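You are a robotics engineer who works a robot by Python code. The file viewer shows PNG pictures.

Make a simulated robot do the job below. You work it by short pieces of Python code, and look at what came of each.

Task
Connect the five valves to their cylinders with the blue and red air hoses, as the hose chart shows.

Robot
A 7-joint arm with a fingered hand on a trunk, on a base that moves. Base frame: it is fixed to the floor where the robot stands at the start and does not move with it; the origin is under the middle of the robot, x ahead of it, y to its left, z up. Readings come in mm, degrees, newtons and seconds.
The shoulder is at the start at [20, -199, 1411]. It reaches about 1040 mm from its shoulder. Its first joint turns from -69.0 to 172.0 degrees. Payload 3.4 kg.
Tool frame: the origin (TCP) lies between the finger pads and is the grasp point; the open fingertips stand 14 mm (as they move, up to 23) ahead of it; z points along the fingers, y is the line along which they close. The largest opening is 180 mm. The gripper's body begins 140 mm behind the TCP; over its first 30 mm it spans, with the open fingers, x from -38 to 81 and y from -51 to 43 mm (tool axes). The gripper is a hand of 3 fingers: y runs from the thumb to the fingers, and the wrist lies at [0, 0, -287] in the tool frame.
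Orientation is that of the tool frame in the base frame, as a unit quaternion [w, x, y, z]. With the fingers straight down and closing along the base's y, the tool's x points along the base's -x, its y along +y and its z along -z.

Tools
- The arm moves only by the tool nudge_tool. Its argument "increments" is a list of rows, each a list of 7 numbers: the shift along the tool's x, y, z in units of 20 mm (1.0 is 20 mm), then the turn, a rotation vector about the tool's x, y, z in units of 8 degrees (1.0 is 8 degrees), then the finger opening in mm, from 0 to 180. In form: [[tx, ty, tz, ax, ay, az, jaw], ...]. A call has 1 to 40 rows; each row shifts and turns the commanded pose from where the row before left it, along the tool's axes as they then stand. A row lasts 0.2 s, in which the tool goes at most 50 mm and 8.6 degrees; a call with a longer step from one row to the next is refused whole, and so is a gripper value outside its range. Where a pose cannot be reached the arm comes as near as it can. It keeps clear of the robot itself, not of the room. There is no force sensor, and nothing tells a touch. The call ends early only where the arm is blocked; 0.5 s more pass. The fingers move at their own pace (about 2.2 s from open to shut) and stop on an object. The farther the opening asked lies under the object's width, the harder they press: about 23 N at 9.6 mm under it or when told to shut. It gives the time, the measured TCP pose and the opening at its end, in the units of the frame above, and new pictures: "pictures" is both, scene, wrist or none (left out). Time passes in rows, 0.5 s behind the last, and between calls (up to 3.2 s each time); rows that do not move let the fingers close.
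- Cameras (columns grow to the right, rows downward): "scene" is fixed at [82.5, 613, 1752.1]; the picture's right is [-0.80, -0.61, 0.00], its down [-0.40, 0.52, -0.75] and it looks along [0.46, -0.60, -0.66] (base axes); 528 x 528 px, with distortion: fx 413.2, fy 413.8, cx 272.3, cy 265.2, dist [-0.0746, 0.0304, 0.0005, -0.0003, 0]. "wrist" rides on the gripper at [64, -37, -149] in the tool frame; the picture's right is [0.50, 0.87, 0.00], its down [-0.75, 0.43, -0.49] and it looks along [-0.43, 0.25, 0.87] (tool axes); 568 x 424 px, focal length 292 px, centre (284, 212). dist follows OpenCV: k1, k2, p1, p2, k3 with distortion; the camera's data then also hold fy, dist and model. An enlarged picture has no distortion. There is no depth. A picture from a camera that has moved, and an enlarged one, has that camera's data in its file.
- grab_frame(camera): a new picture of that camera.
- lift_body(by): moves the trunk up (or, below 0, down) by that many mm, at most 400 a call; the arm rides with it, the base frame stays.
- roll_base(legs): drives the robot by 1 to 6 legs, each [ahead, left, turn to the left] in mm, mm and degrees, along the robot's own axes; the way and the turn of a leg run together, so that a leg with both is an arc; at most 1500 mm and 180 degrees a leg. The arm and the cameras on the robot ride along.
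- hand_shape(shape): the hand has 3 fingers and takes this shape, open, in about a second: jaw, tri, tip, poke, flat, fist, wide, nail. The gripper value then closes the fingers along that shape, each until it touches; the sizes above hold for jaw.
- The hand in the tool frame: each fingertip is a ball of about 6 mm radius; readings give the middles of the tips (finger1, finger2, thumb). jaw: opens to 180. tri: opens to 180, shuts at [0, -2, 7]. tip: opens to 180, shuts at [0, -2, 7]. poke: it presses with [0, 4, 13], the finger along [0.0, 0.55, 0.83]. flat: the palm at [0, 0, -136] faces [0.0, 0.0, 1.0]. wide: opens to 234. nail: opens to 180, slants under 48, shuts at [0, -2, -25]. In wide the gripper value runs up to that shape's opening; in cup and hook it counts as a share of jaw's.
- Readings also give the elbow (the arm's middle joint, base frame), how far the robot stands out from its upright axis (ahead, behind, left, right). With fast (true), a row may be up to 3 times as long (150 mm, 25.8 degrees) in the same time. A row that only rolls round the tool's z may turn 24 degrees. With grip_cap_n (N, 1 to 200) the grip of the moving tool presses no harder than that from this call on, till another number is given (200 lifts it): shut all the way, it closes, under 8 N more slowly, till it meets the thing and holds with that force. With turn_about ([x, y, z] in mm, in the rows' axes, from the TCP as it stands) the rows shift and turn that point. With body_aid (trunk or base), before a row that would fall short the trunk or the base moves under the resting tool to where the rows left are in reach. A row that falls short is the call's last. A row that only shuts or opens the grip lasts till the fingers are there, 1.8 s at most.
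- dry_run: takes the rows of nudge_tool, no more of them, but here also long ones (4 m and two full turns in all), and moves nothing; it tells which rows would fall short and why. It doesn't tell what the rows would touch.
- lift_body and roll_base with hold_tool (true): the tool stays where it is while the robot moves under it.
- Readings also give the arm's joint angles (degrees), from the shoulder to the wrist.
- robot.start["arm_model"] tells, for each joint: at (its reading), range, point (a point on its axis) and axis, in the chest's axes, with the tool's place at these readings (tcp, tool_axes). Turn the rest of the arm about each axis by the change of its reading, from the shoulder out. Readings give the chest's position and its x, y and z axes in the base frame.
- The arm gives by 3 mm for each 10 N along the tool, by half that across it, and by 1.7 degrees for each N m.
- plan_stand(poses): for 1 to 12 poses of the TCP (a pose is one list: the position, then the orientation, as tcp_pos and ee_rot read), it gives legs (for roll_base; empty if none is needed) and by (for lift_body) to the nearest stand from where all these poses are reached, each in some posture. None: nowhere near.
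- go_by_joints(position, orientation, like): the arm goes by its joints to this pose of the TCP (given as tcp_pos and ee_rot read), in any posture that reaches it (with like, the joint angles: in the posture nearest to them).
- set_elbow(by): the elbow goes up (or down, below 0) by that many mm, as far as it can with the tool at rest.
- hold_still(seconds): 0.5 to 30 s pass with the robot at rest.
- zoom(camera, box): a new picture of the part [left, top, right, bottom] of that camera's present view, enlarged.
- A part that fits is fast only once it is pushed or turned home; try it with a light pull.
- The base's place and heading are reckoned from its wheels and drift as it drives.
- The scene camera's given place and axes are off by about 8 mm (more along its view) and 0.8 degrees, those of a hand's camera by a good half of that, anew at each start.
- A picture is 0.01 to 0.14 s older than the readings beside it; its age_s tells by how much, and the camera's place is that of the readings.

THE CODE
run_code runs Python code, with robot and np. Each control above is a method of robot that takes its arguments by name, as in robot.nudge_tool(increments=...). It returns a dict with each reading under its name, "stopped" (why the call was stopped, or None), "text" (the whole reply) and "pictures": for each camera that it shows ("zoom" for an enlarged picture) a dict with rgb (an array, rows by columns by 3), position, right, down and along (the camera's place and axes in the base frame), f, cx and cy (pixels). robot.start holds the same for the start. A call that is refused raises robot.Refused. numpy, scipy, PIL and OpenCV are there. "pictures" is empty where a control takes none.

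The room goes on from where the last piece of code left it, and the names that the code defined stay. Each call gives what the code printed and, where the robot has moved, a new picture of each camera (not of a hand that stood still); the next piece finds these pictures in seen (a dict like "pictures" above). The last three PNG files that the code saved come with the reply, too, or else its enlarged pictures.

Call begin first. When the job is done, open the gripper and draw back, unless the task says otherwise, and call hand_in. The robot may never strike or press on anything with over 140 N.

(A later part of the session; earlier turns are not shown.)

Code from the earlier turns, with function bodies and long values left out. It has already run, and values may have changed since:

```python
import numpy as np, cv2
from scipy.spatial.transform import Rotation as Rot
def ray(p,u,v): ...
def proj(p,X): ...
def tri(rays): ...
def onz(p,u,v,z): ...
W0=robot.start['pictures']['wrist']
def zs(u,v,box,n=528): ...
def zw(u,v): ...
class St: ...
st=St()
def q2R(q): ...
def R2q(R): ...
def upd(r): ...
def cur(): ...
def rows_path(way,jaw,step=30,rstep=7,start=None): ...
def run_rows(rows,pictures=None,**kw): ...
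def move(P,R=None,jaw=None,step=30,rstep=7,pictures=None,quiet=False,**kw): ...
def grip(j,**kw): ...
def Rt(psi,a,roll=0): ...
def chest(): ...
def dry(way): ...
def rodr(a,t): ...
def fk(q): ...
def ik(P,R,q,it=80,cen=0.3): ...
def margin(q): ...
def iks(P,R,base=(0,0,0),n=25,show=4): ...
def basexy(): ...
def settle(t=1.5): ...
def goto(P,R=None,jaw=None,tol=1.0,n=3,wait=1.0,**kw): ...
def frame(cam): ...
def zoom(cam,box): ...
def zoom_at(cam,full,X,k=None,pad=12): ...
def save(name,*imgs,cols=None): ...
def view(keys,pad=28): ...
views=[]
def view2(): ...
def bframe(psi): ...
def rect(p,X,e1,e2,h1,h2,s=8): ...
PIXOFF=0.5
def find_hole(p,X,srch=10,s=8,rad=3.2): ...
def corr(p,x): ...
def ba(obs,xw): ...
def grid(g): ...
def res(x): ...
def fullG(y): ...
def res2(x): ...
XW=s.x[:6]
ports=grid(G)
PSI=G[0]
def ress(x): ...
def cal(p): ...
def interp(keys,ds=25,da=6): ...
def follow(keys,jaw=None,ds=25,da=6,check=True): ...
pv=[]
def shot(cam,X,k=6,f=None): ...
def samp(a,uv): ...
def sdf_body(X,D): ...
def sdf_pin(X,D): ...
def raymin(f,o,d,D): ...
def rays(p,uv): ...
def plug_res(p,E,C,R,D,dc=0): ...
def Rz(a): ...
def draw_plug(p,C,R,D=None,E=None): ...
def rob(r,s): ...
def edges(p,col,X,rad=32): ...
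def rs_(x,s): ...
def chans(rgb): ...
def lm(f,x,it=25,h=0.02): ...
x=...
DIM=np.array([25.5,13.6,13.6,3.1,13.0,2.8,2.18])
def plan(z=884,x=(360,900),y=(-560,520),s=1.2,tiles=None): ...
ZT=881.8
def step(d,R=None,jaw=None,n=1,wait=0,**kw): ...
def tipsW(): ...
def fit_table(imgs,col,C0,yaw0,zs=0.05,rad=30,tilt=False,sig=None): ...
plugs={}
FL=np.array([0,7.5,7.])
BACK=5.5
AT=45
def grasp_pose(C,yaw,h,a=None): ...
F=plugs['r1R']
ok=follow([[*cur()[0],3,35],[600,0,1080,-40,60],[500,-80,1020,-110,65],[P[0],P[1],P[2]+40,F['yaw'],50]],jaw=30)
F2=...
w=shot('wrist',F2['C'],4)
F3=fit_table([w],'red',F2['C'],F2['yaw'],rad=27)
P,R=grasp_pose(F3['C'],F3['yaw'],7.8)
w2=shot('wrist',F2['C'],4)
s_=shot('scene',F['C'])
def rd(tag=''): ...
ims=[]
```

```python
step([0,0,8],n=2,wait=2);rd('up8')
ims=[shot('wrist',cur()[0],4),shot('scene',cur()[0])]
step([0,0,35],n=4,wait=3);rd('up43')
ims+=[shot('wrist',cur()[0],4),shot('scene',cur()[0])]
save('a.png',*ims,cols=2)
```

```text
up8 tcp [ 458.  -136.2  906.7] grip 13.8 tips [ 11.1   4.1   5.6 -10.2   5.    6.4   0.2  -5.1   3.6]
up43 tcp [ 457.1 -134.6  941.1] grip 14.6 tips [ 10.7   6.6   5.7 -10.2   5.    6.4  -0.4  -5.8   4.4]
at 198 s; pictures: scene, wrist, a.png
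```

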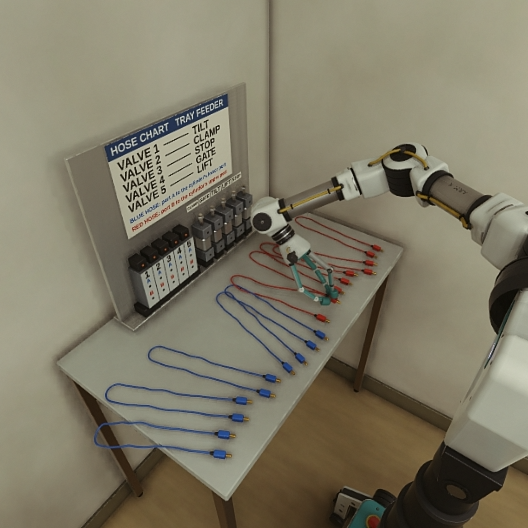

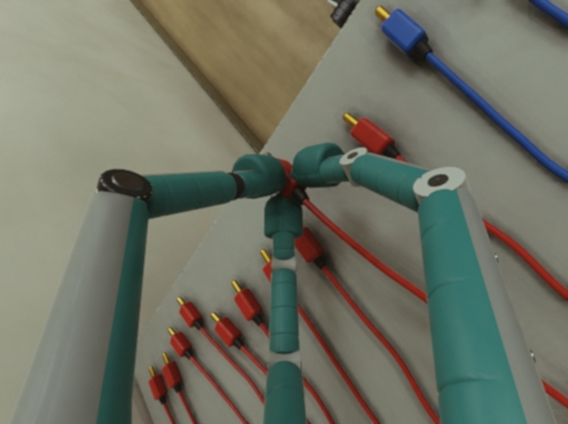

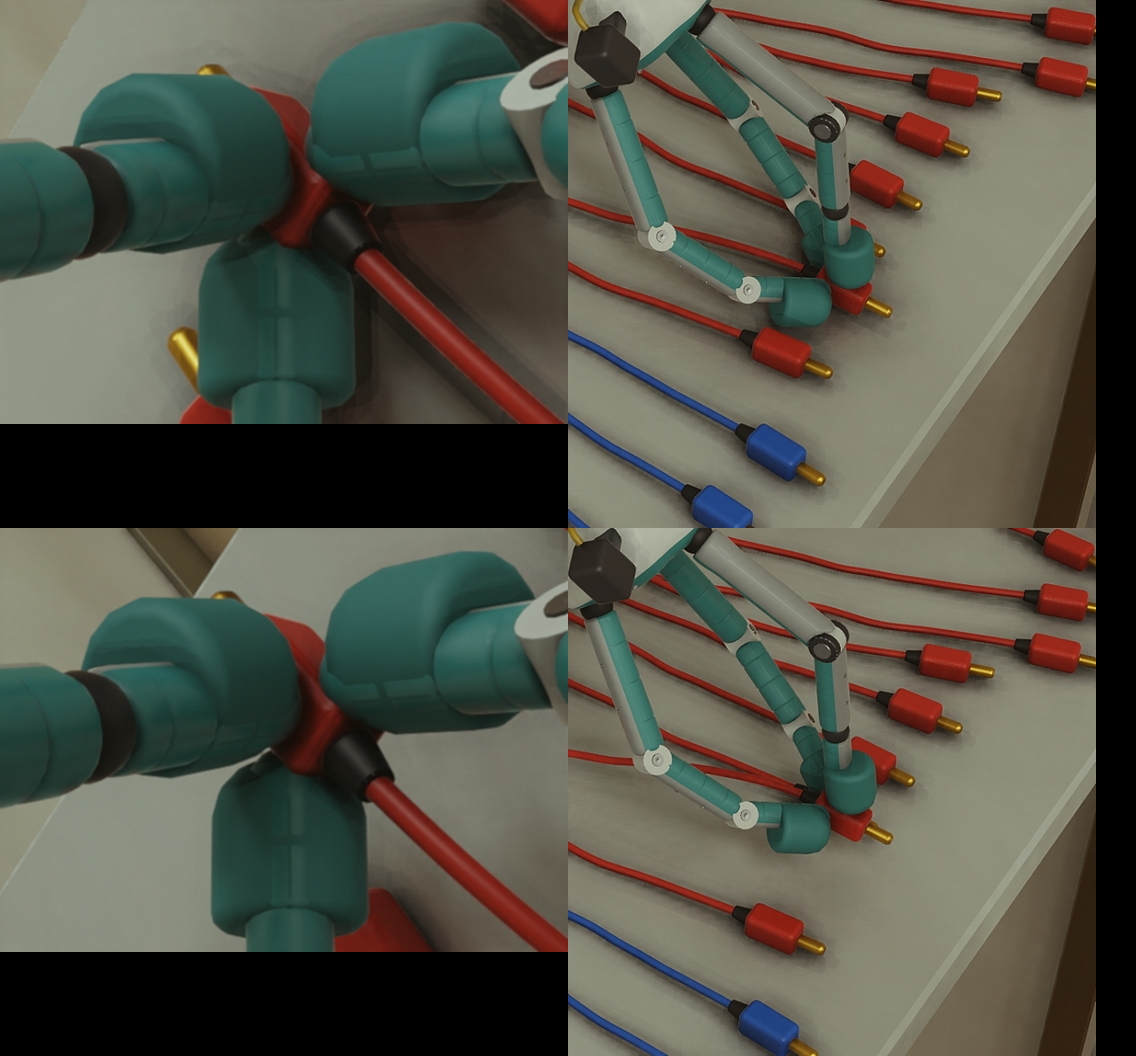

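```python
def snap(k=4,X=None):
    p,R=cur();X=p+R@[0,0,10] if X is None else X
    w=shot('wrist',X,k);s_=shot('scene',X,6);return w,s_
M0=snap()
ok=follow([[*cur()[0],-171,45],[470,-135,1000,-171,50],[540,-130,1020,-90,55],[640,0,1010,-20,47],[740,150,980,3,45]])
settle();rd()
M1=snap();save('a.png',*M1)
```

```text
followed to [740.6 151.7 977.4] elb [ 389. -157. 1330.] q [  89.   22. -122.   96.   30.  -57.  -75.]
 tcp [741.  151.5 977.1] grip 13.2 tips [ 11.    4.3   6.6 -10.2   5.    6.4  -0.2  -5.1   5.4]
at 208 s; pictures: scene, wrist, a.png
```

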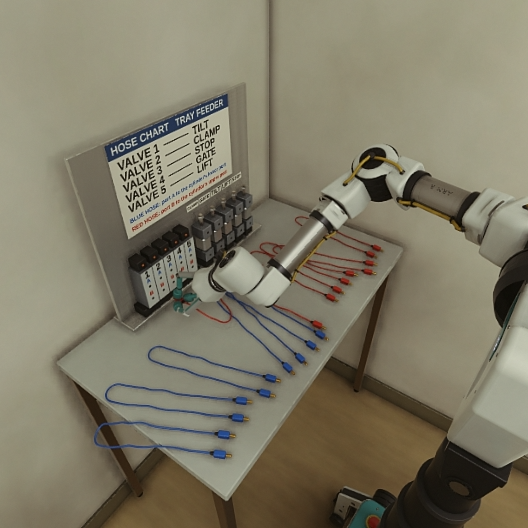

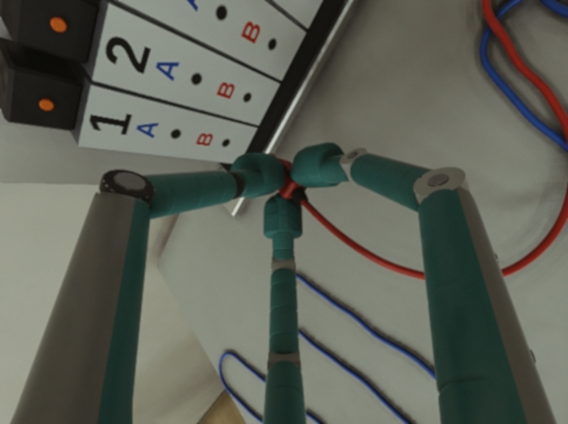

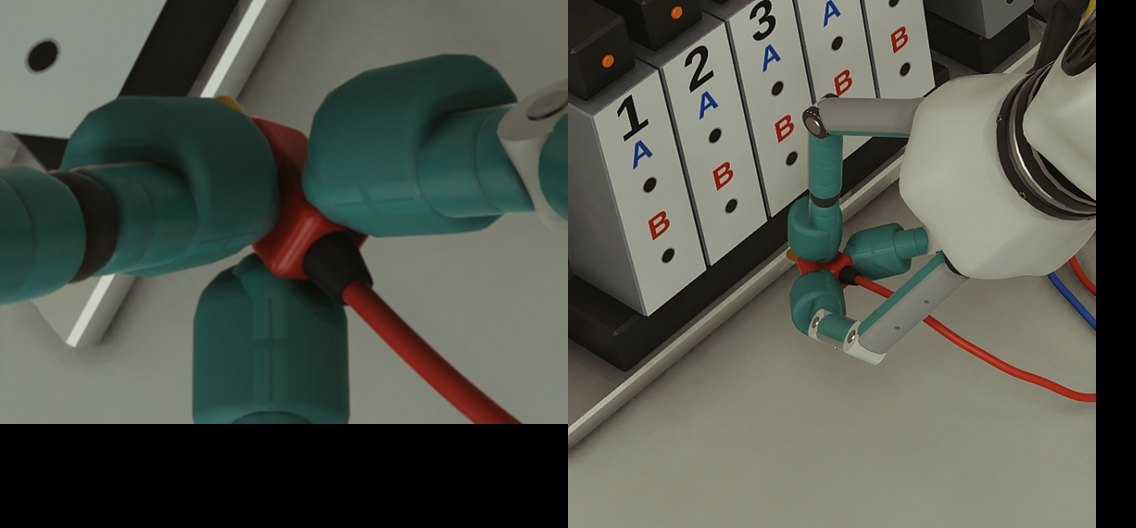

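```python
CONE=np.array([8.,4.2,2.7])
def sdf_cone(X,D):
    Lc,r0,r1=CONE;s=-X[...,0]-D[0]/2;rad=np.hypot(X[...,1],X[...,2])
    q=np.stack([np.abs(s-Lc/2)-Lc/2+0.3,(rad-(r0+(r1-r0)*s/Lc))*np.cos(np.arctan((r0-r1)/Lc))+0.3],-1)
    return np.linalg.norm(np.maximum(q,0),axis=-1)+np.minimum(q.max(-1),0)-0.3
def edges2(p,col,C,R,gate=3.0):
    """outline points of body, pin and relief near the expected plug pose"""
    d,teal=chans(p['rgb']);f=cv2.GaussianBlur(p['rgb'].astype(np.float32),(0,0),0.8)
    sc=p['f']/((C-p['position'])@p['along']);H,Wd=teal.shape;w=max(2.0,0.5*sc)
    V=f.max(2);dark=(V<58)&~d[col][1]&~teal&((V-f.min(2))<16)
    ker=cv2.getStructuringElement(cv2.MORPH_ELLIPSE,(int(1.6*sc)|1,)*2)
    dark=cv2.morphologyEx(dark.astype(np.uint8),cv2.MORPH_CLOSE,ker);dark=cv2.morphologyEx(dark,cv2.MORPH_OPEN,ker)>0
    colm=d[col][1];gold=d['gold'][1]
    spec={'body':(d[col][0],colm,[teal,gold,dark],sdf_body,1.2),'pin':(d['gold'][0],gold,[teal,colm],sdf_pin,0.8),'cone':(-np.sqrt(V),dark,[teal],sdf_cone,8)}
    out={};o=R.T@(p['position']-C)
    for nm,(val,m,occ,sdf,amin) in spec.items():
        m=cv2.morphologyEx(m.astype(np.uint8),cv2.MORPH_OPEN,np.ones((2,2),np.uint8));m=cv2.morphologyEx(m,cv2.MORPH_CLOSE,np.ones((3,3),np.uint8))
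        cs,_=cv2.findContours(m,cv2.RETR_LIST,cv2.CHAIN_APPROX_NONE)
        cs=[c[::max(1,int(sc*(0.35 if nm=='pin' else 0.6))),0] for c in cs if cv2.contourArea(c)>amin*sc*sc]
        out[nm]=np.zeros((0,2))
        if not cs: continue
        q=np.vstack(cs).astype(float);q=q[(np.linalg.norm(q-proj(p,C),axis=1)<34*sc)&(q[:,0]>3)&(q[:,1]>3)&(q[:,0]<Wd-4)&(q[:,1]<H-4)]
        if not len(q): continue
        ms=cv2.GaussianBlur(m.astype(np.float32),(0,0),max(1.2,0.3*sc));gy,gx=np.gradient(ms)
        n=-np.stack([samp(gx,q),samp(gy,q)],1);n/=np.linalg.norm(n,axis=1)[:,None]+1e-9
        bad=np.zeros(len(q),bool)
        for oc in occ:
            for k in (0.8,1.4,2.0): bad|=samp(oc,q+n*w*k)>0.3
        t=np.linspace(-w,w,21);pr=samp(val,q[:,None]+n[:,None]*t[None,:,None])
        g=np.clip(-np.gradient(pr,axis=1),0,None)**3;q=q+n*((g*t).sum(1)/(g.sum(1)+1e-12))[:,None]+PIXOFF
        q=q[~bad];n=n[~bad]
        if not len(q): continue
        r0=raymin(sdf,o,rays(p,q)@R,DIM);r1=raymin(sdf,o,rays(p,q+n*0.5*sc)@R,DIM)
        out[nm]=q[(np.abs(r0)<gate)&(r1-r0>0.3)]
    return out
def plug_res(p,E,C,R,D,dc=0):
    o=R.T@(p['position']+dc-C);out=[]
    for nm,f in (('body',sdf_body),('pin',sdf_pin),('cone',sdf_cone)):
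        if nm in E and len(E[nm]): out.append(raymin(f,o,rays(p,E[nm])@R,D))
    return np.concatenate(out) if out else np.zeros(0)
def draw_plug(p,C,R,D=None,E=None,box=True):
    D=DIM if D is None else D
    im=p['rgb'].copy();h=D[:3]/2
    def L(a,b,col):
        u=proj(p,[C+R@np.array(a,float),C+R@np.array(b,float)])-PIXOFF;cv2.line(im,tuple(np.round(u[0]*16).astype(int)),tuple(np.round(u[1]*16).astype(int)),col,1,cv2.LINE_AA,4)
    for ax in range(3):
        for s1 in (-1,1):
            for s2 in (-1,1):
                a=np.zeros(3);a[(ax+1)%3]=s1;a[(ax+2)%3]=s2;b=a.copy();a[ax]=-1;b[ax]=1;L(a*h,b*h,(255,255,255))
    L([-h[0]-CONE[0],0,0],[h[0]+D[4],0,0],(255,0,255))
    for k in range(16):
        t0,t1=k*np.pi/8,(k+1)*np.pi/8
        for xx,rr in ((h[0]+D[4],D[5]),(-h[0]-CONE[0],CONE[2])): L([xx,rr*np.cos(t0),rr*np.sin(t0)],[xx,rr*np.cos(t1),rr*np.sin(t1)],(255,0,255))
    if E:
        for nm,col in (('body',(0,255,0)),('pin',(0,255,255)),('cone',(255,255,0))):
            for u in E.get(nm,[]): cv2.circle(im,tuple(np.round(u-PIXOFF).astype(int)),1,col,-1)
    return im
Cb=x[:3] if False else np.array([422.31,-37.1,888.82]);Rb=Rz(-182.81);dcs=np.array([0.69,-0.02,0.18,-0.5,-1.02,0.77,1.22,0.87,-0.07,-0.53,-0.11,0.06]).reshape(4,3)
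Ec=[edges2(p,'blue',Cb-dcs[i],Rb,1.5) for i,p in enumerate(pv)]
def fc(c):
    global CONE;CONE=c
    return np.concatenate([rob(plug_res(p,{'cone':E['cone']},Cb-dcs[i],Rb,DIM),0.2) for i,(p,E) in enumerate(zip(pv,Ec))])
c_,r_,_=lm(fc,CONE.copy());CONE=c_;print(CONE,len(r_),r_.std())
# tool frame from the wrist picture
Rm=[];tm=[]
for v in views:
    p=v['p'];Rc=np.stack([p['right'],p['down'],p['along']],1);Rt_=q2R(v['r']['ee_rot']);Rm.append(Rt_.T@Rc);tm.append(Rt_.T@(p['position']-np.array(v['r']['tcp_pos'])))
print(np.mean(tm,0),np.std(tm,0));RM=Rot.from_matrix(np.array(Rm)).mean().as_matrix();print(np.degrees(Rot.from_matrix(RM.T@np.array(Rm)).magnitude()));TM=np.mean(tm,0)
save('a.png',*[draw_plug(p,Cb-dcs[i],Rb,E=Ec[i]) for i,p in enumerate(pv) if i!=1])
```

```text
[7.94 3.95 3.17] 121 0.21186807746983832
[  63.39  -37.06 -148.43] [0.6  0.67 0.91]
[0.28 0.22 0.1  0.15 0.15 0.15 0.17 0.17 0.07 0.07 0.2  0.2  0.18 0.15 0.15 0.2  0.2 ]
at 208 s; pictures: a.png
```

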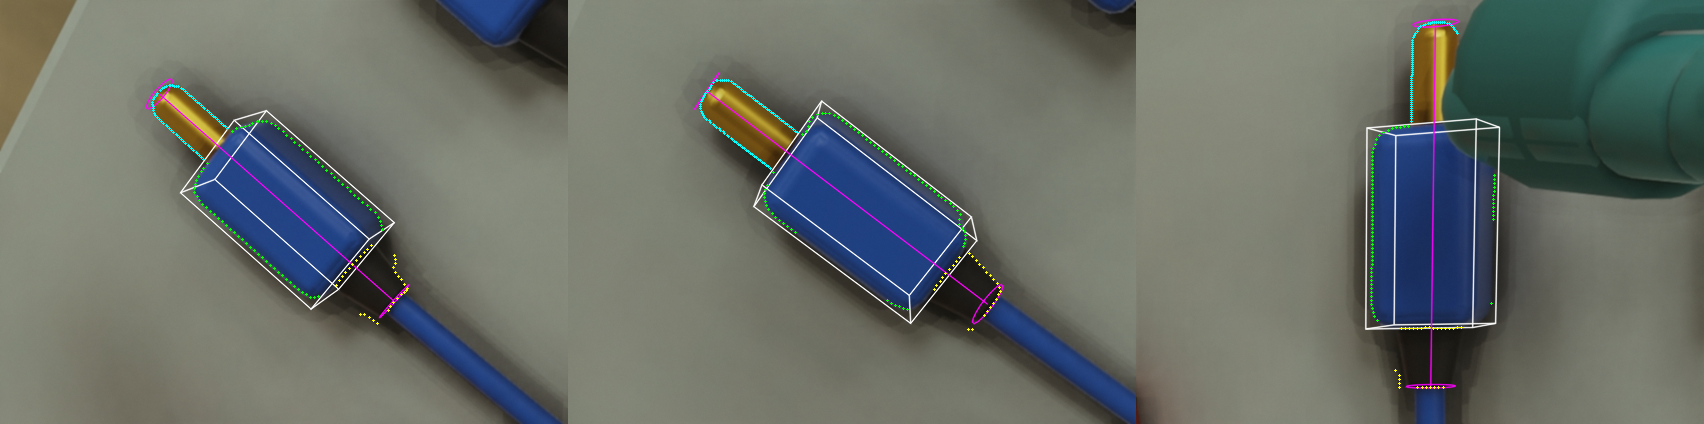

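```python
CONE=np.array([8.,4.1,2.7])
for i in range(3):
    r=robot.grab_frame(camera='wrist');p=r['pictures']['wrist'];print([k for k in r if k not in('pictures',)][:6],p['position'],p['along']*100,cur()[0])
    if i==1: settle(1)
p=seen['wrist'];Rc=np.stack([p['right'],p['down'],p['along']],1);P_,R_=cur();print(R_.T@(p['position']-P_),(R_.T@Rc).T.round(4).tolist())
p=W0;Rc=np.stack([p['right'],p['down'],p['along']],1);R_=q2R(robot.start['ee_rot']);print(R_.T@(p['position']-np.array(robot.start['tcp_pos'])),(R_.T@Rc).T.round(4).tolist())
```

```text
['stopped', 'text', 'taken'] [ 666.1   82.7 1107.2] [ 42.04  45.48 -78.52] [741.  151.5 977.1]
['stopped', 'text', 'taken'] [ 666.1   82.7 1107.2] [ 42.04  45.48 -78.52] [741.  151.5 977.1]
['stopped', 'text', 'taken'] [ 666.1   82.8 1107.2] [ 42.03  45.48 -78.52] [741.  151.6 977.1]
[  63.83  -36.76 -147.84] [[0.499, 0.8666, 0.0023], [-0.7547, 0.4358, -0.4902], [-0.4259, 0.2428, 0.8716]]
[  63.8   -36.13 -147.17] [[0.4997, 0.8661, -0.0004], [-0.7549, 0.4354, -0.4906], [-0.4248, 0.2455, 0.8714]]
at 209 s; pictures: scene, wrist
```

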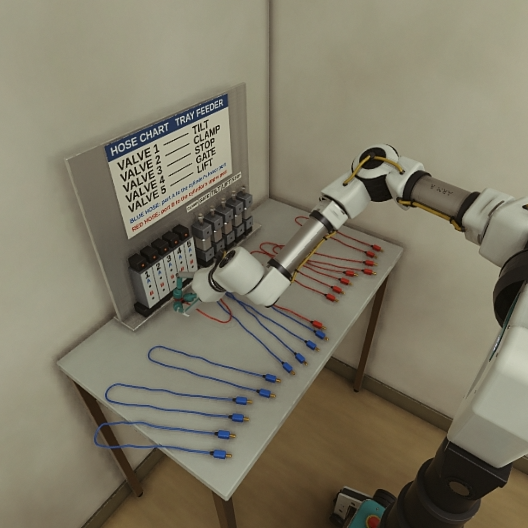

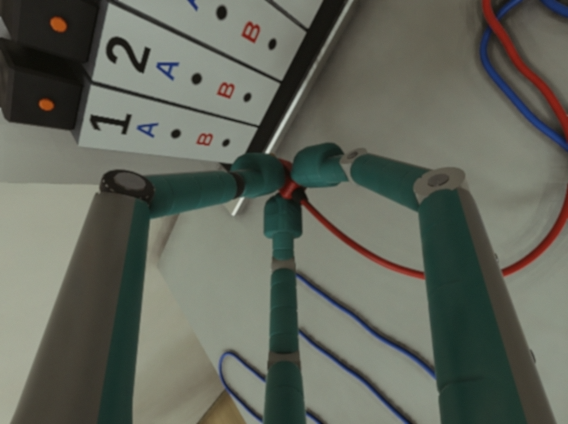

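```python
th=np.radians(29.37);al=np.array([-np.sin(th)*.8660254,np.sin(th)*.5,np.cos(th)]);ri=np.array([.5,.8660254,0]);RM=np.stack([ri,np.cross(al,ri),al],1);TM=np.array([63.6,-36.9,-148.5])
def tool_of(pc):
    """tool pose from a calibrated wrist picture"""
    R2=np.stack([pc['right'],pc['down'],pc['along']],1);Rc=R2@Rot.from_rotvec(np.radians(XW[3:])).as_matrix().T
    R=Rc@RM.T;return pc['position']-Rc@XW[:3]-R@TM,R
def plug_nom(a=45):
    R=Rt(0,a);return R.T
used=set()
def port_obs(w,srch=4,keys=None):
    out=[]
    for k in (keys or ports):
        if k in used: continue
        uv=proj(w,ports[k])
        if not(12<uv[0]<w['rgb'].shape[1]-12 and 12<uv[1]<w['rgb'].shape[0]-12) or (ports[k]-w['position'])@w['along']<50: continue
        Y,sc=find_hole(w,ports[k],srch=srch)
        if sc>0.9: out.append((k,proj(w,Y)))
    return out
def fit_hand(w,s,col,H,wp=None,ssig=0.15,psig=(2.,4.),gates=(5,2,1.0),verbose=True):
    """H=(centre,rotation) of the plug in the tool frame; returns new H, and tool pose in the board's frame"""
    po=port_obs(wp) if wp is not None else []
    def unpack(x):
        wc=corr(w,x[6:12]);P,R=tool_of(wc)
        Hc=H[0]+x[:3];Hr=H[1]@Rot.from_rotvec(np.radians(x[3:6])).as_matrix()
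        return wc,P,R,Hc,Hr
    def f(x,sc):
        wc,P,R,Hc,Hr=unpack(x);C=P+R@Hc;Rp=R@Hr
        out=[rob(plug_res(wc,Ew,C,Rp,DIM),sc)/0.4]
        if s is not None: out.append(rob(plug_res(s,Es,C,Rp,DIM,x[12:15]),sc)/0.6)
        if po:
            c=corr(wp,x[6:12]);X=np.array([ports[k] for k,_ in po]);d=(X-c['position'])@c['along']
            out.append(rob(((np.atleast_2d(proj(c,X))-np.array([u for _,u in po]))*d[:,None]/c['f']).ravel(),max(sc,0.2))/0.06)
        return np.concatenate(out+[x[:3]/psig[0],x[3:6]/psig[1],x[6:9]/0.7,x[9:12]/0.08,x[12:15]/ssig])
    x=np.zeros(15)
    for g in gates:
        wc,P,R,Hc,Hr=unpack(x);C=P+R@Hc;Rp=R@Hr
        Ew=edges2(wc,col,C,Rp,g);Es=edges2(s,col,C-x[12:15],Rp,g) if s is not None else None
        x,r,A=lm(lambda x:f(x,g/4),x,it=10)
    wc,P,R,Hc,Hr=unpack(x);C=P+R@Hc;Rp=R@Hr
    tipf=lambda x:(lambda u:u[1]+u[2]@(u[3]+u[4][:,0]*TIP))(unpack(x))
    tip=tipf(x);Jt=np.stack([(tipf(x+0.01*e)-tip)/0.01 for e in np.eye(15)],1);cov=np.linalg.inv(A);sd=np.sqrt(np.diag(Jt@cov@Jt.T))
    e=Rot.from_matrix(plug_nom().T@Hr).as_rotvec(degrees=True)
    rw=plug_res(wc,Ew,C,Rp,DIM)
    if verbose: print('Hc',Hc,'rot(roll,pitch,yaw)',e,'sdrot',np.sqrt(np.diag(cov))[3:6],'| tip',tip,'sd',sd,'| n',[len(v) for v in Ew.values()],[len(v) for v in Es.values()] if Es else None,'rms %.2f'%np.sqrt(np.mean(rw**2)),'ports',[k for k,_ in po],'dcam',x[6:9],'ds',x[12:15])
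    ims=[draw_plug(wc,C,Rp,E=Ew)]+([draw_plug(s,C-x[12:15],Rp,E=Es)] if s is not None else [])
    return dict(H=(Hc,Hr),P=P,R=R,C=C,Rp=Rp,tip=tip,sd=sd,ims=ims,po=po,wc=wc,x=x)
TIP=DIM[0]/2+DIM[4]
def crop(im,c,r=110,k=2):
    c=np.round(c).astype(int);x0=np.clip(c[0]-r,0,im.shape[1]-2*r);y0=np.clip(c[1]-r,0,im.shape[0]-2*r)
    return cv2.resize(im[y0:y0+2*r,x0:x0+2*r],None,fx=k,fy=k,interpolation=cv2.INTER_CUBIC)
H0=(np.array([0,4.5,6.])+plug_nom()@np.array([5.,0,-1.5]),plug_nom())
E0=fit_hand(*M0,'red',H0,ssig=1.5)
E1=fit_hand(*M1,'red',E0['H'],wp=M1[0])
save('a.png',E0['ims'][0],crop(E0['ims'][1],proj(M0[1],E0['C']),70,3),E1['ims'][0],crop(E1['ims'][1],proj(M1[1],E1['C']),70,3),cols=2)
```

```text
Hc [ 0.4   0.03 12.79] rot(roll,pitch,yaw) [ 0.05  8.64 -0.3 ] sdrot [2.57 0.61 0.45] | tip [ 424.28 -136.92  927.59] sd [0.84 0.85 1.17] | n [13, 10, 22] [45, 52, 12] rms 0.16 ports [] dcam [ 0.15 -0.    0.13] ds [0.6  0.34 0.76]
Hc [-0.18  1.13 15.12] rot(roll,pitch,yaw) [-0.4  12.8  -1.54] sdrot [2.07 0.47 0.26] | tip [776.96 153.88 959.89] sd [0.23 0.15 0.35] | n [20, 10, 35] [18, 14, 32] rms 0.16 ports ['B1'] dcam [-0.54  0.33  0.32] ds [ 0.02 -0.02  0.03]
at 209 s; pictures: a.png
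```

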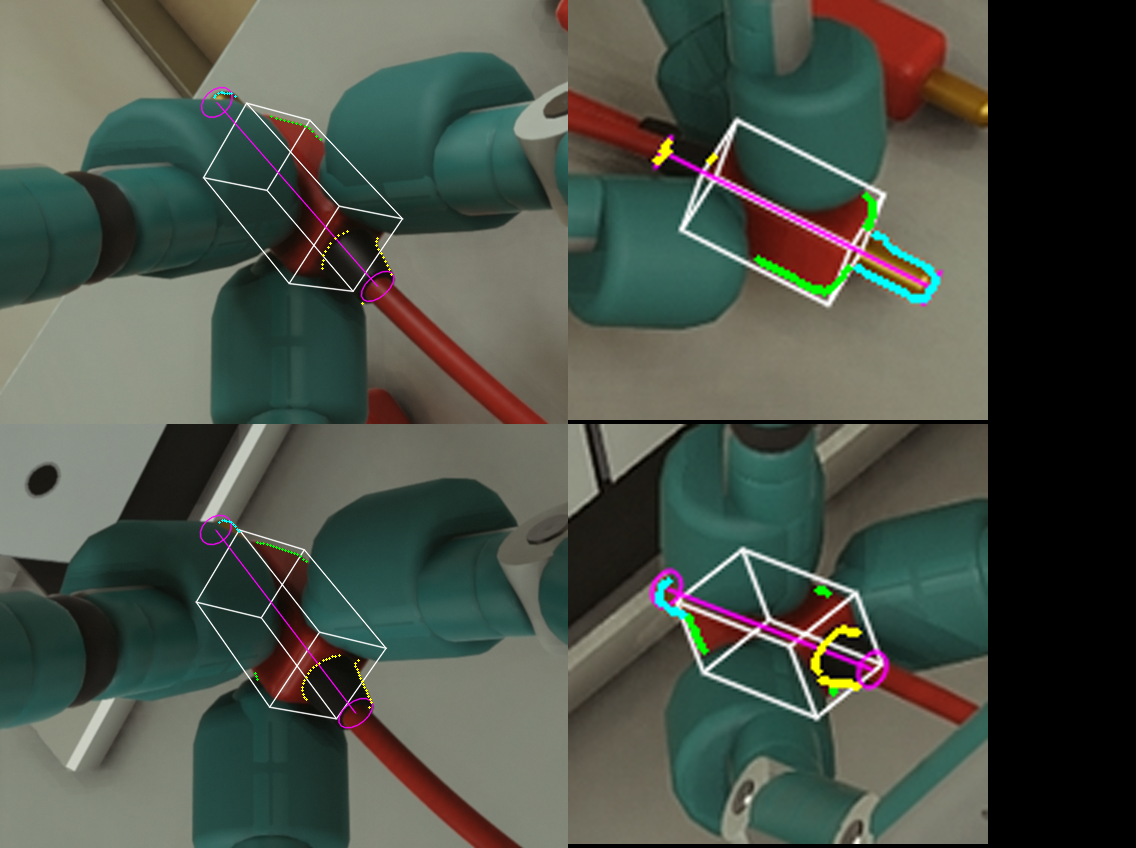

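```python
def est(col,H,verbose=True,scene=True,psig=(1.5,3.),gates=(4,1.6,0.9)):
    fw=frame('wrist');fw['cam']='wrist';P,R=tool_of(cal(fw));C=P+R@H[0]
    w=shot('wrist',C+R@H[1][:,0]*5,4,f=fw);wp=shot('wrist',C+R@H[1][:,0]*50,2.0,f=fw)
    s=shot('scene',C,6) if scene else None
    E=fit_hand(w,s,col,H,wp=wp,verbose=verbose,psig=psig,gates=gates);E['raw']=(w,s,wp);E['rd']=cur();return E
def show(E,name='a.png',extra=()):
    save(name,E['ims'][0],*([crop(E['ims'][1],proj(E['raw'][1],E['C']),106,2)] if len(E['ims'])>1 else []),*extra)
def rel(E,key):
    B=Rz(PSI);d=B.T@(E['tip']-ports[key]);ax=B.T@E['Rp'][:,0]
    return d,np.degrees([np.arcsin(ax[1]),np.arcsin(ax[2])])
def align(E,key,stand,gain_rot=1.0,stepmm=12,off=(0,0)):
    B=Rz(PSI);ax=E['Rp'][:,0];v=np.cross(ax,B[:,0]);dR=Rot.from_rotvec(v/max(np.linalg.norm(v),1e-9)*np.arcsin(min(1,np.linalg.norm(v)))*gain_rot).as_matrix()
    R1=dR@E['R']
    # keep the hand's x axis level
    rl=np.arcsin((R1[:,0])[2]);R1=Rot.from_rotvec(B[:,0]*rl*gain_rot).as_matrix()@R1
    tipT=E['H'][0]+E['H'][1][:,0]*TIP
    P1=ports[key]+B@np.array([-stand,off[0],off[1]])-R1@tipT
    return run_rows(rows_path([(P1,R1)],st.jaw,step=stepmm,rstep=4,start=(E['P'],E['R'])))
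E=est('red',E1['H']);print(rel(E,'B1'))
align(E,'B1',25);settle(1.0)
E=est('red',E['H']);print(rel(E,'B1'))
align(E,'B1',10);settle(1.0)
E=est('red',E['H']);print(rel(E,'B1'));rd()
show(E)
```

```text
Hc [-0.28  1.23 15.43] rot(roll,pitch,yaw) [-0.74 12.89 -1.51] sdrot [1.89 0.46 0.25] | tip [776.95 153.96 959.76] sd [0.21 0.14 0.34] | n [22, 10, 31] [16, 13, 34] rms 0.13 ports ['A1', 'B1', 'A2', 'B2', 'B3'] dcam [-0.56  0.27  0.03] ds [ 0.01 -0.01  0.01]
(array([-56.66, -23.98,  14.35]), array([ -1.64, -12.71]))
Hc [-0.3   1.3  15.21] rot(roll,pitch,yaw) [-0.68 12.82 -1.44] sdrot [2.65 0.43 0.25] | tip [804.73 179.   946.12] sd [0.22 0.15 0.33] | n [1, 10, 33] [16, 21, 32] rms 0.21 ports ['A1', 'B1', 'A2', 'B2'] dcam [-0.53 -0.32 -1.41] ds [0.04 0.   0.04]
(array([-27.45,  -0.63,   0.71]), array([ 0.13, -0.16]))
Hc [-0.21  1.41 15.35] rot(roll,pitch,yaw) [-1.12 12.97 -1.27] sdrot [1.98 0.44 0.26] | tip [823.08 180.47 946.73] sd [0.22 0.14 0.32] | n [18, 10, 31] [9, 22, 26] rms 0.15 ports ['A1', 'A2', 'B2'] dcam [-0.36 -1.03 -0.2 ] ds [ 0.04 -0.01  0.04]
(array([-9.05, -0.25,  1.32]), array([0.23, 0.02]))
 tcp [785.  178.1 956.7] grip 13.9 tips [ 11.    5.2   5.5 -10.2   5.    6.4   0.4  -6.1   5.2]
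at 214 s; pictures: scene, wrist, a.png
```

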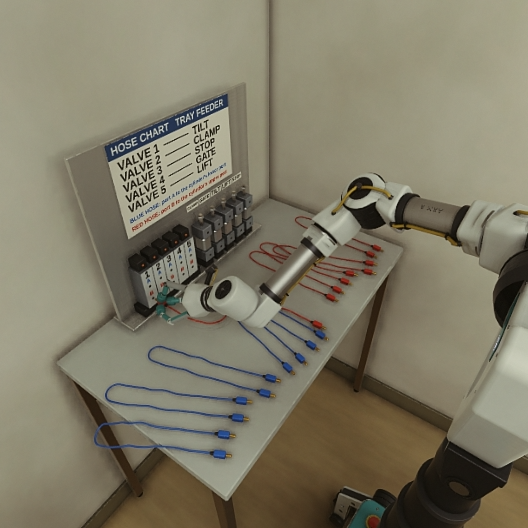

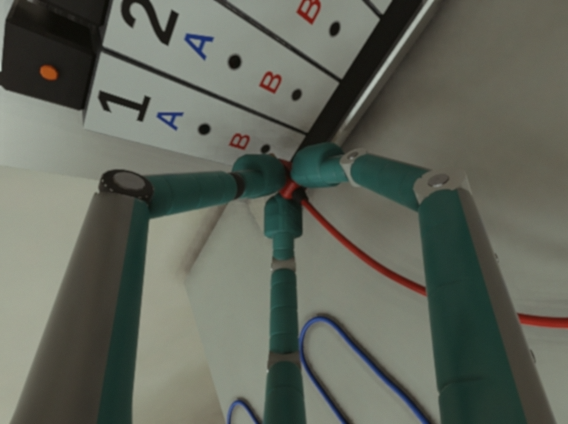

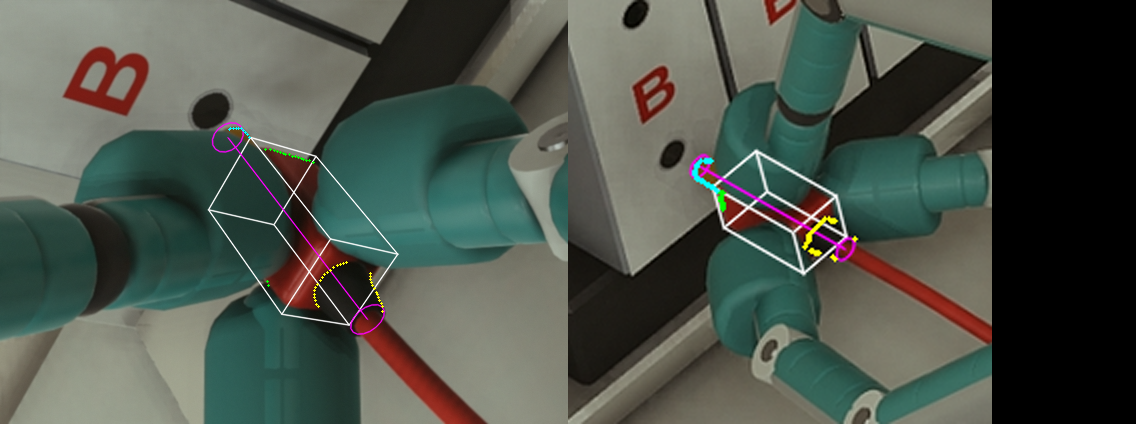

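```python
def nudgeB(d,wait=1.0,stepmm=2.0):
    d=Rz(PSI)@np.array(d,float);step(d,n=int(max(1,np.ceil(np.linalg.norm(d)/stepmm))));settle(wait)
def brief(E,key,tag=''):
    d,a=rel(E,key);e=Rot.from_matrix(plug_nom().T@E['H'][1]).as_rotvec(degrees=True)
    print(tag,'tip',d,'ang',a,'| H',E['H'][0],e,'| tool',Rz(PSI).T@(E['P']-ports[key]),'sd %.2f'%E['sd'].max(),'np',len(E['po']),'grip',st.r['grip_width'])
    return d,a
for stand in (4,2.0):
    d,a=rel(E,'B1');nudgeB([-stand-d[0],-d[1],-d[2]]);E=est('red',E['H'],False);brief(E,'B1')
d,a=rel(E,'B1')
if np.hypot(d[1],d[2])>0.45:
    nudgeB([0,-d[1],-d[2]]);E=est('red',E['H'],False);brief(E,'B1')
for i in range(2):
    nudgeB([3,0,0]);E=est('red',E['H'],False);brief(E,'B1','push')
rd();show(E)
```

```text
tip [-3.89 -1.57  0.44] ang [0.03 0.09] | H [-0.26  1.4  15.46] [-0.28 12.9  -1.53] | tool [-41.99  -2.15   9.78] sd 0.31 np 3 grip 13.8
 tip [-1.59  0.25 -0.58] ang [-0.05 -0.17] | H [-0.2   1.38 15.26] [ 0.16 13.12 -1.63] | tool [-39.53  -0.23   8.77] sd 0.32 np 3 grip 13.8
 tip [-2.17 -0.36 -0.04] ang [-0.02 -0.06] | H [-0.24  1.43 15.38] [ 0.41 13.1  -1.64] | tool [-40.21  -0.9    9.34] sd 0.33 np 3 grip 13.8
push tip [-0.02  0.6  -0.5 ] ang [-0.02 -0.13] | H [-0.23  1.41 15.31] [ 0.37 13.12 -1.73] | tool [-37.99   0.04   8.87] sd 0.34 np 3 grip 13.8
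push tip [ 2.32 -0.02  0.35] ang [-0.52  0.33] | H [-0.22  1.48 15.23] [ 0.25 12.7  -2.15] | tool [-35.55  -0.32   9.53] sd 0.36 np 3 grip 13.8
 tcp [794.9 178.8 954.9] grip 13.8 tips [ 10.    5.7   6.3 -10.2   5.    6.4   0.4  -6.1   5.2]
at 223 s; pictures: scene, wrist, a.png
```

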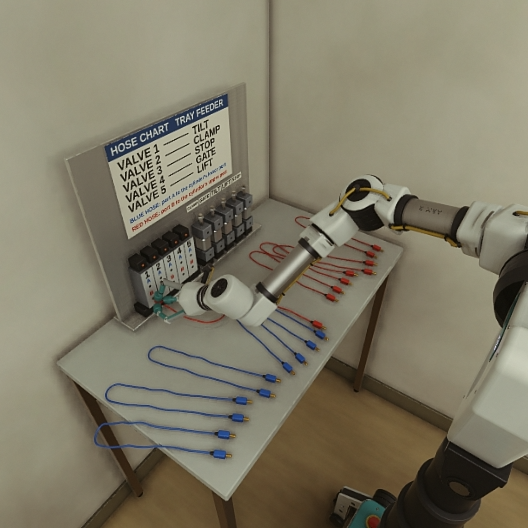

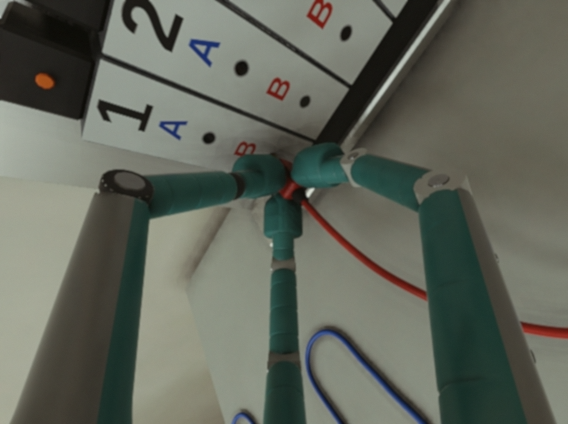

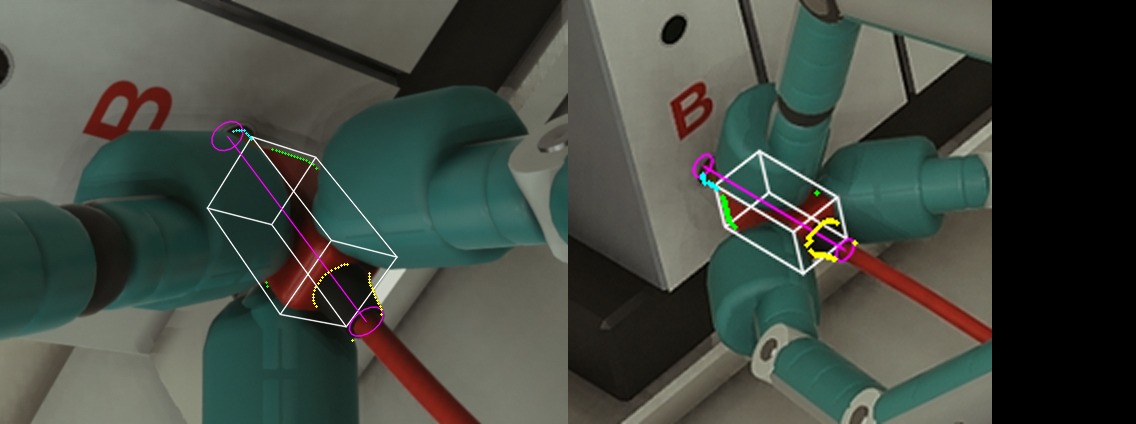

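```python
used.add('B1')
for i in range(4):
    nudgeB([3,0,0],wait=0.5);E=est('red',E['H'],False);brief(E,'B1','push');rd()
show(E)
```

```text
push tip [ 4.   -0.07  0.19] ang [-0.71  0.91] | H [-0.33  1.81 15.01] [ 0.54 11.99 -2.5 ] | tool [-33.49  -0.42   9.29] sd 0.60 np 3 grip 13.8
 tcp [798.2 178.3 954.5] grip 13.8 tips [ 10.    5.7   6.3 -10.2   5.    6.4   0.4  -6.1   5.2]
push tip [6.82 0.17 0.43] ang [-1.24  1.37] | H [-0.35  1.95 14.82] [ 0.47 11.55 -3.  ] | tool [-30.43   0.06   9.34] sd 0.94 np 3 grip 13.8
 tcp [801.9 179.9 954.1] grip 13.8 tips [ 10.    5.7   6.3 -10.2   5.    6.4   0.5  -5.1   4. ]
push tip [7.57 0.25 0.37] ang [-1.96  1.15] | H [-0.24  2.42 14.36] [ 0.12 11.65 -3.76] | tool [-29.01   0.57   9.55] sd 0.96 np 3 grip 13.8
 tcp [802.9 179.6 954. ] grip 13.8 tips [ 10.3   6.9   5.9 -10.2   5.    6.4   0.5  -5.1   4. ]
push tip [8.2  0.12 0.  ] ang [-2.01  1.39] | H [ 0.06  3.08 13.89] [ 0.15 11.31 -3.83] | tool [-27.62   0.8    9.4 ] sd 1.18 np 3 grip 14.6
 tcp [804.4 179.1 953.7] grip 14.6 tips [10.2  6.4  4.6 -9.9  5.5  6.3  0.5 -5.1  4. ]
at 228 s; pictures: scene, wrist, a.png
```

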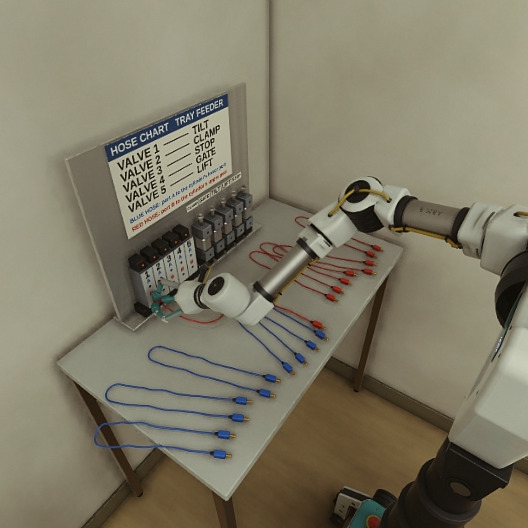

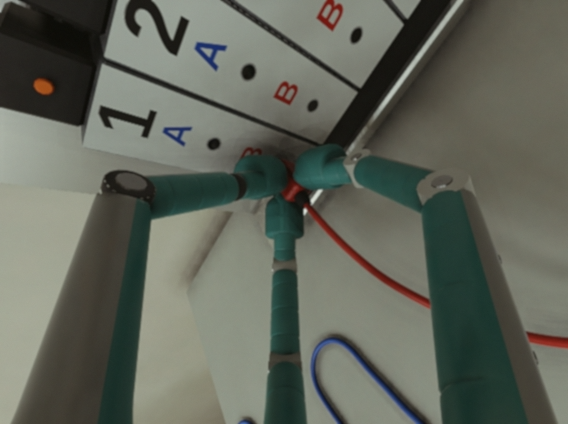

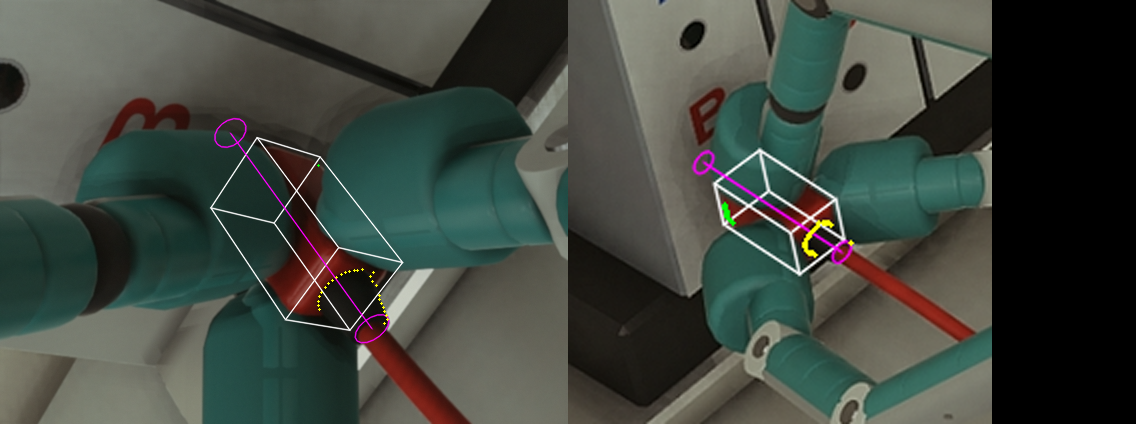

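```python
for i in range(3):
    nudgeB([2,0,0],wait=0.5);E=est('red',E['H'],False);d,a=brief(E,'B1','push');rd()
    if d[0]>12.3: break
show(E)
```

```text
push tip [ 8.57  0.16 -0.18] ang [-1.78  0.7 ] | H [ 0.11  3.45 13.71] [ 0.51 11.97 -3.57] | tool [-26.91   0.8    9.75] sd 1.05 np 3 grip 14.6
 tcp [804.6 180.1 955.4] grip 14.6 tips [10.9  6.8  4.6 -9.9  5.5  6.3  0.5 -5.1  4. ]
push tip [11.58  0.1  -0.21] ang [-1.55  0.96] | H [ 0.04  3.66 13.51] [ 0.54 11.75 -3.31] | tool [-23.63   0.58   9.67] sd 1.44 np 3 grip 14.8
 tcp [808.5 180.5 954.7] grip 14.8 tips [10.2  8.2  4.7 -9.7  6.1  5.9 -0.1 -4.   4.3]
push tip [12.83  0.08  0.32] ang [-1.48  1.28] | H [ 0.04  3.54 13.48] [ 0.42 11.42 -3.21] | tool [-22.41   0.52   9.94] sd 0.99 np 3 grip 14.7
 tcp [809.3 180.2 955.2] grip 14.7 tips [10.2  8.2  4.7 -9.7  6.1  5.9 -0.1 -4.   4.3]
at 231 s; pictures: scene, wrist, a.png
```

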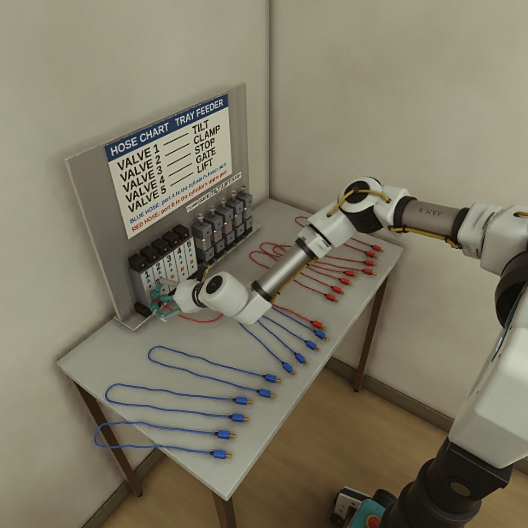

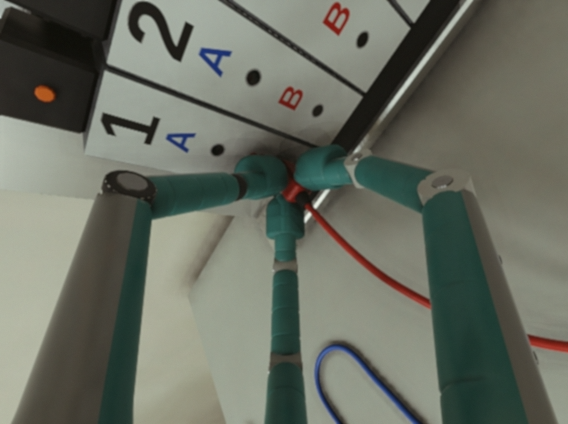

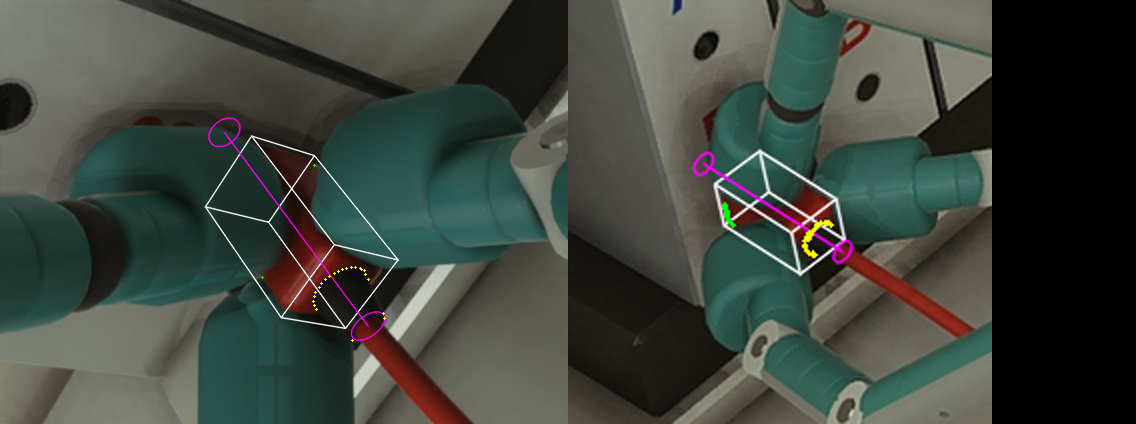

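```python
for dx in (2,-5,-4,-2,-2):
    nudgeB([dx,0,0],wait=0.5);E=est('red',E['H'],False);d,a=brief(E,'B1','d=%g'%dx)
rd();show(E)
```

```text
d=2 tip [12.89  0.09  0.51] ang [-1.39  1.26] | H [ 0.1   3.59 13.19] [ 0.35 11.38 -3.13] | tool [-22.07   0.57  10.04] sd 1.09 np 3 grip 14.7
d=-5 tip [12.9   0.13  0.37] ang [-1.22  1.14] | H [ 0.03  3.1  13.72] [-0.02 11.65 -2.94] | tool [-22.79   0.44   9.79] sd 1.15 np 3 grip 14.7
d=-4 tip [12.79  0.27  0.5 ] ang [-0.61  0.86] | H [-0.35  2.27 14.11] [ 0.28 12.14 -2.28] | tool [-23.7   -0.09   9.51] sd 1.15 np 3 grip 15.0
d=-2 tip [12.85  0.11  0.34] ang [-0.7   0.55] | H [-0.36  1.78 14.83] [ 0.26 12.38 -2.39] | tool [-24.5   -0.25   9.48] sd 1.07 np 3 grip 15.3
d=-2 tip [12.86  0.07  0.39] ang [-0.7   0.31] | H [-0.33  1.3  14.98] [ 0.3  12.71 -2.41] | tool [-24.9   -0.26   9.29] sd 0.92 np 3 grip 14.8
 tcp [806.9 180.  954.6] grip 14.8 tips [  9.8   6.    4.8 -10.5   5.6   5.7  -0.1  -5.3   4.2]
at 238 s; pictures: scene, wrist, a.png
```

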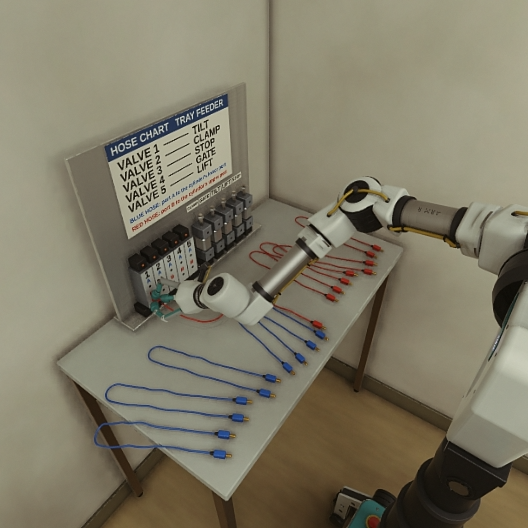

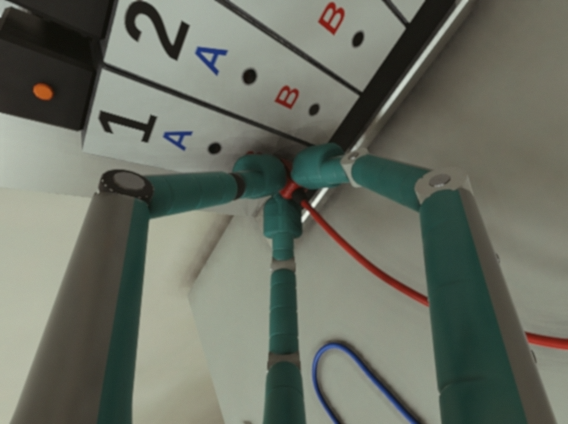

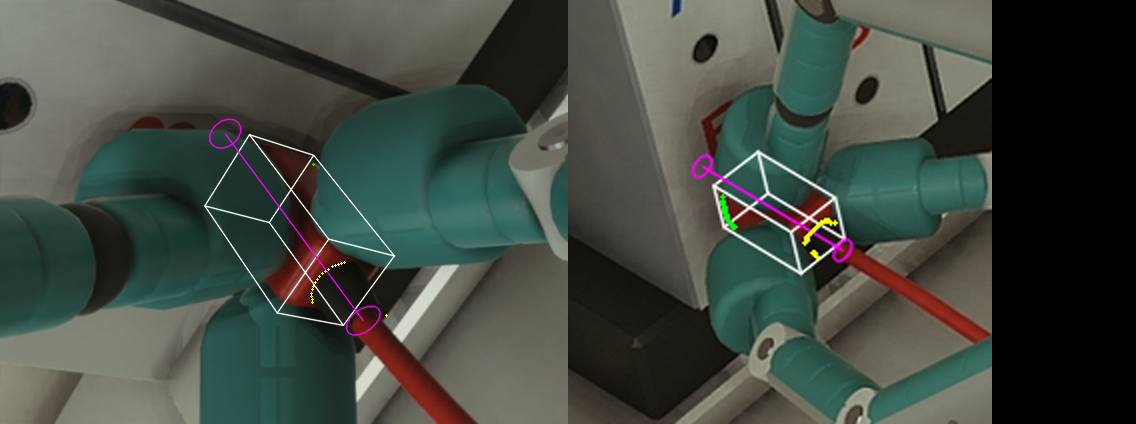

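```python
nudgeB([-2,0,0],wait=0.5);E=est('red',E['H'],False);d,a=brief(E,'B1','pull')
nudgeB([3.5,0,0],wait=0.3)
grip(28);settle(0.5);rd()
p,R=cur()
step(-R[:,2]*30,n=4);step([-30,0,30],n=3);settle(0.8)
def check(key,col,wrist=True):
    C=ports[key]+Rz(PSI)@np.array([-DIM[0]/2-0.15,0,0]);Rp=Rz(PSI)
    s=shot('scene',C,6);Es=edges2(s,col,C,Rp,3.0)
    def f(x,sc): return np.r_[rob(plug_res(s,Es,C+Rp@x[:3],Rp@Rot.from_rotvec(np.radians(x[3:])).as_matrix(),DIM),sc)/0.5,x[1:3]/0.15,x[3]/20,x[4:]/1.0]
    x=np.zeros(6)
    for sc in (1,0.3): x,r,A=lm(lambda x:f(x,sc),x)
    print('check',key,'out by %.2f'%(-x[0]),'+-%.2f'%np.sqrt(np.linalg.inv(A)[0,0]),x[1:],[len(v) for v in Es.values()])
    return crop(s['rgb'],proj(s,C),106,2)
c_=check('B1','red');save('a.png',shot('wrist',ports['B1'],3),c_)
```

```text
pull tip [12.65  0.37  0.6 ] ang [0.13 0.42] | H [-0.56  0.74 15.14] [ 0.8  12.69 -1.52] | tool [-25.55  -0.56   9.03] sd 0.88 np 3 grip 14.1
Traceback (most recent call last):
  File "code43", line 3, in <module>
    nudgeB([3.5,0,0],wait=0.3)
    ~~~~~~^^^^^^^^^^^^^^^^^^^^
  File "code39", line 3, in nudgeB
    d=Rz(PSI)@np.array(d,float);step(d,n=int(max(1,np.ceil(np.linalg.norm(d)/stepmm))));settle(wait)
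                                                                                        ~~~~~~^^^^^^
  File "code12", line 2, in settle
    def settle(t=1.5): return upd(robot.hold_still(seconds=t))
                                  ~~~~~~~~~~~~~~~~^^^^^^^^^^^
Refused: 0.3 is not a number from 0.5 to 30
at 240 s; pictures: scene, wrist, 464_zoom.png, 465_zoom.png, 467_zoom.png
```

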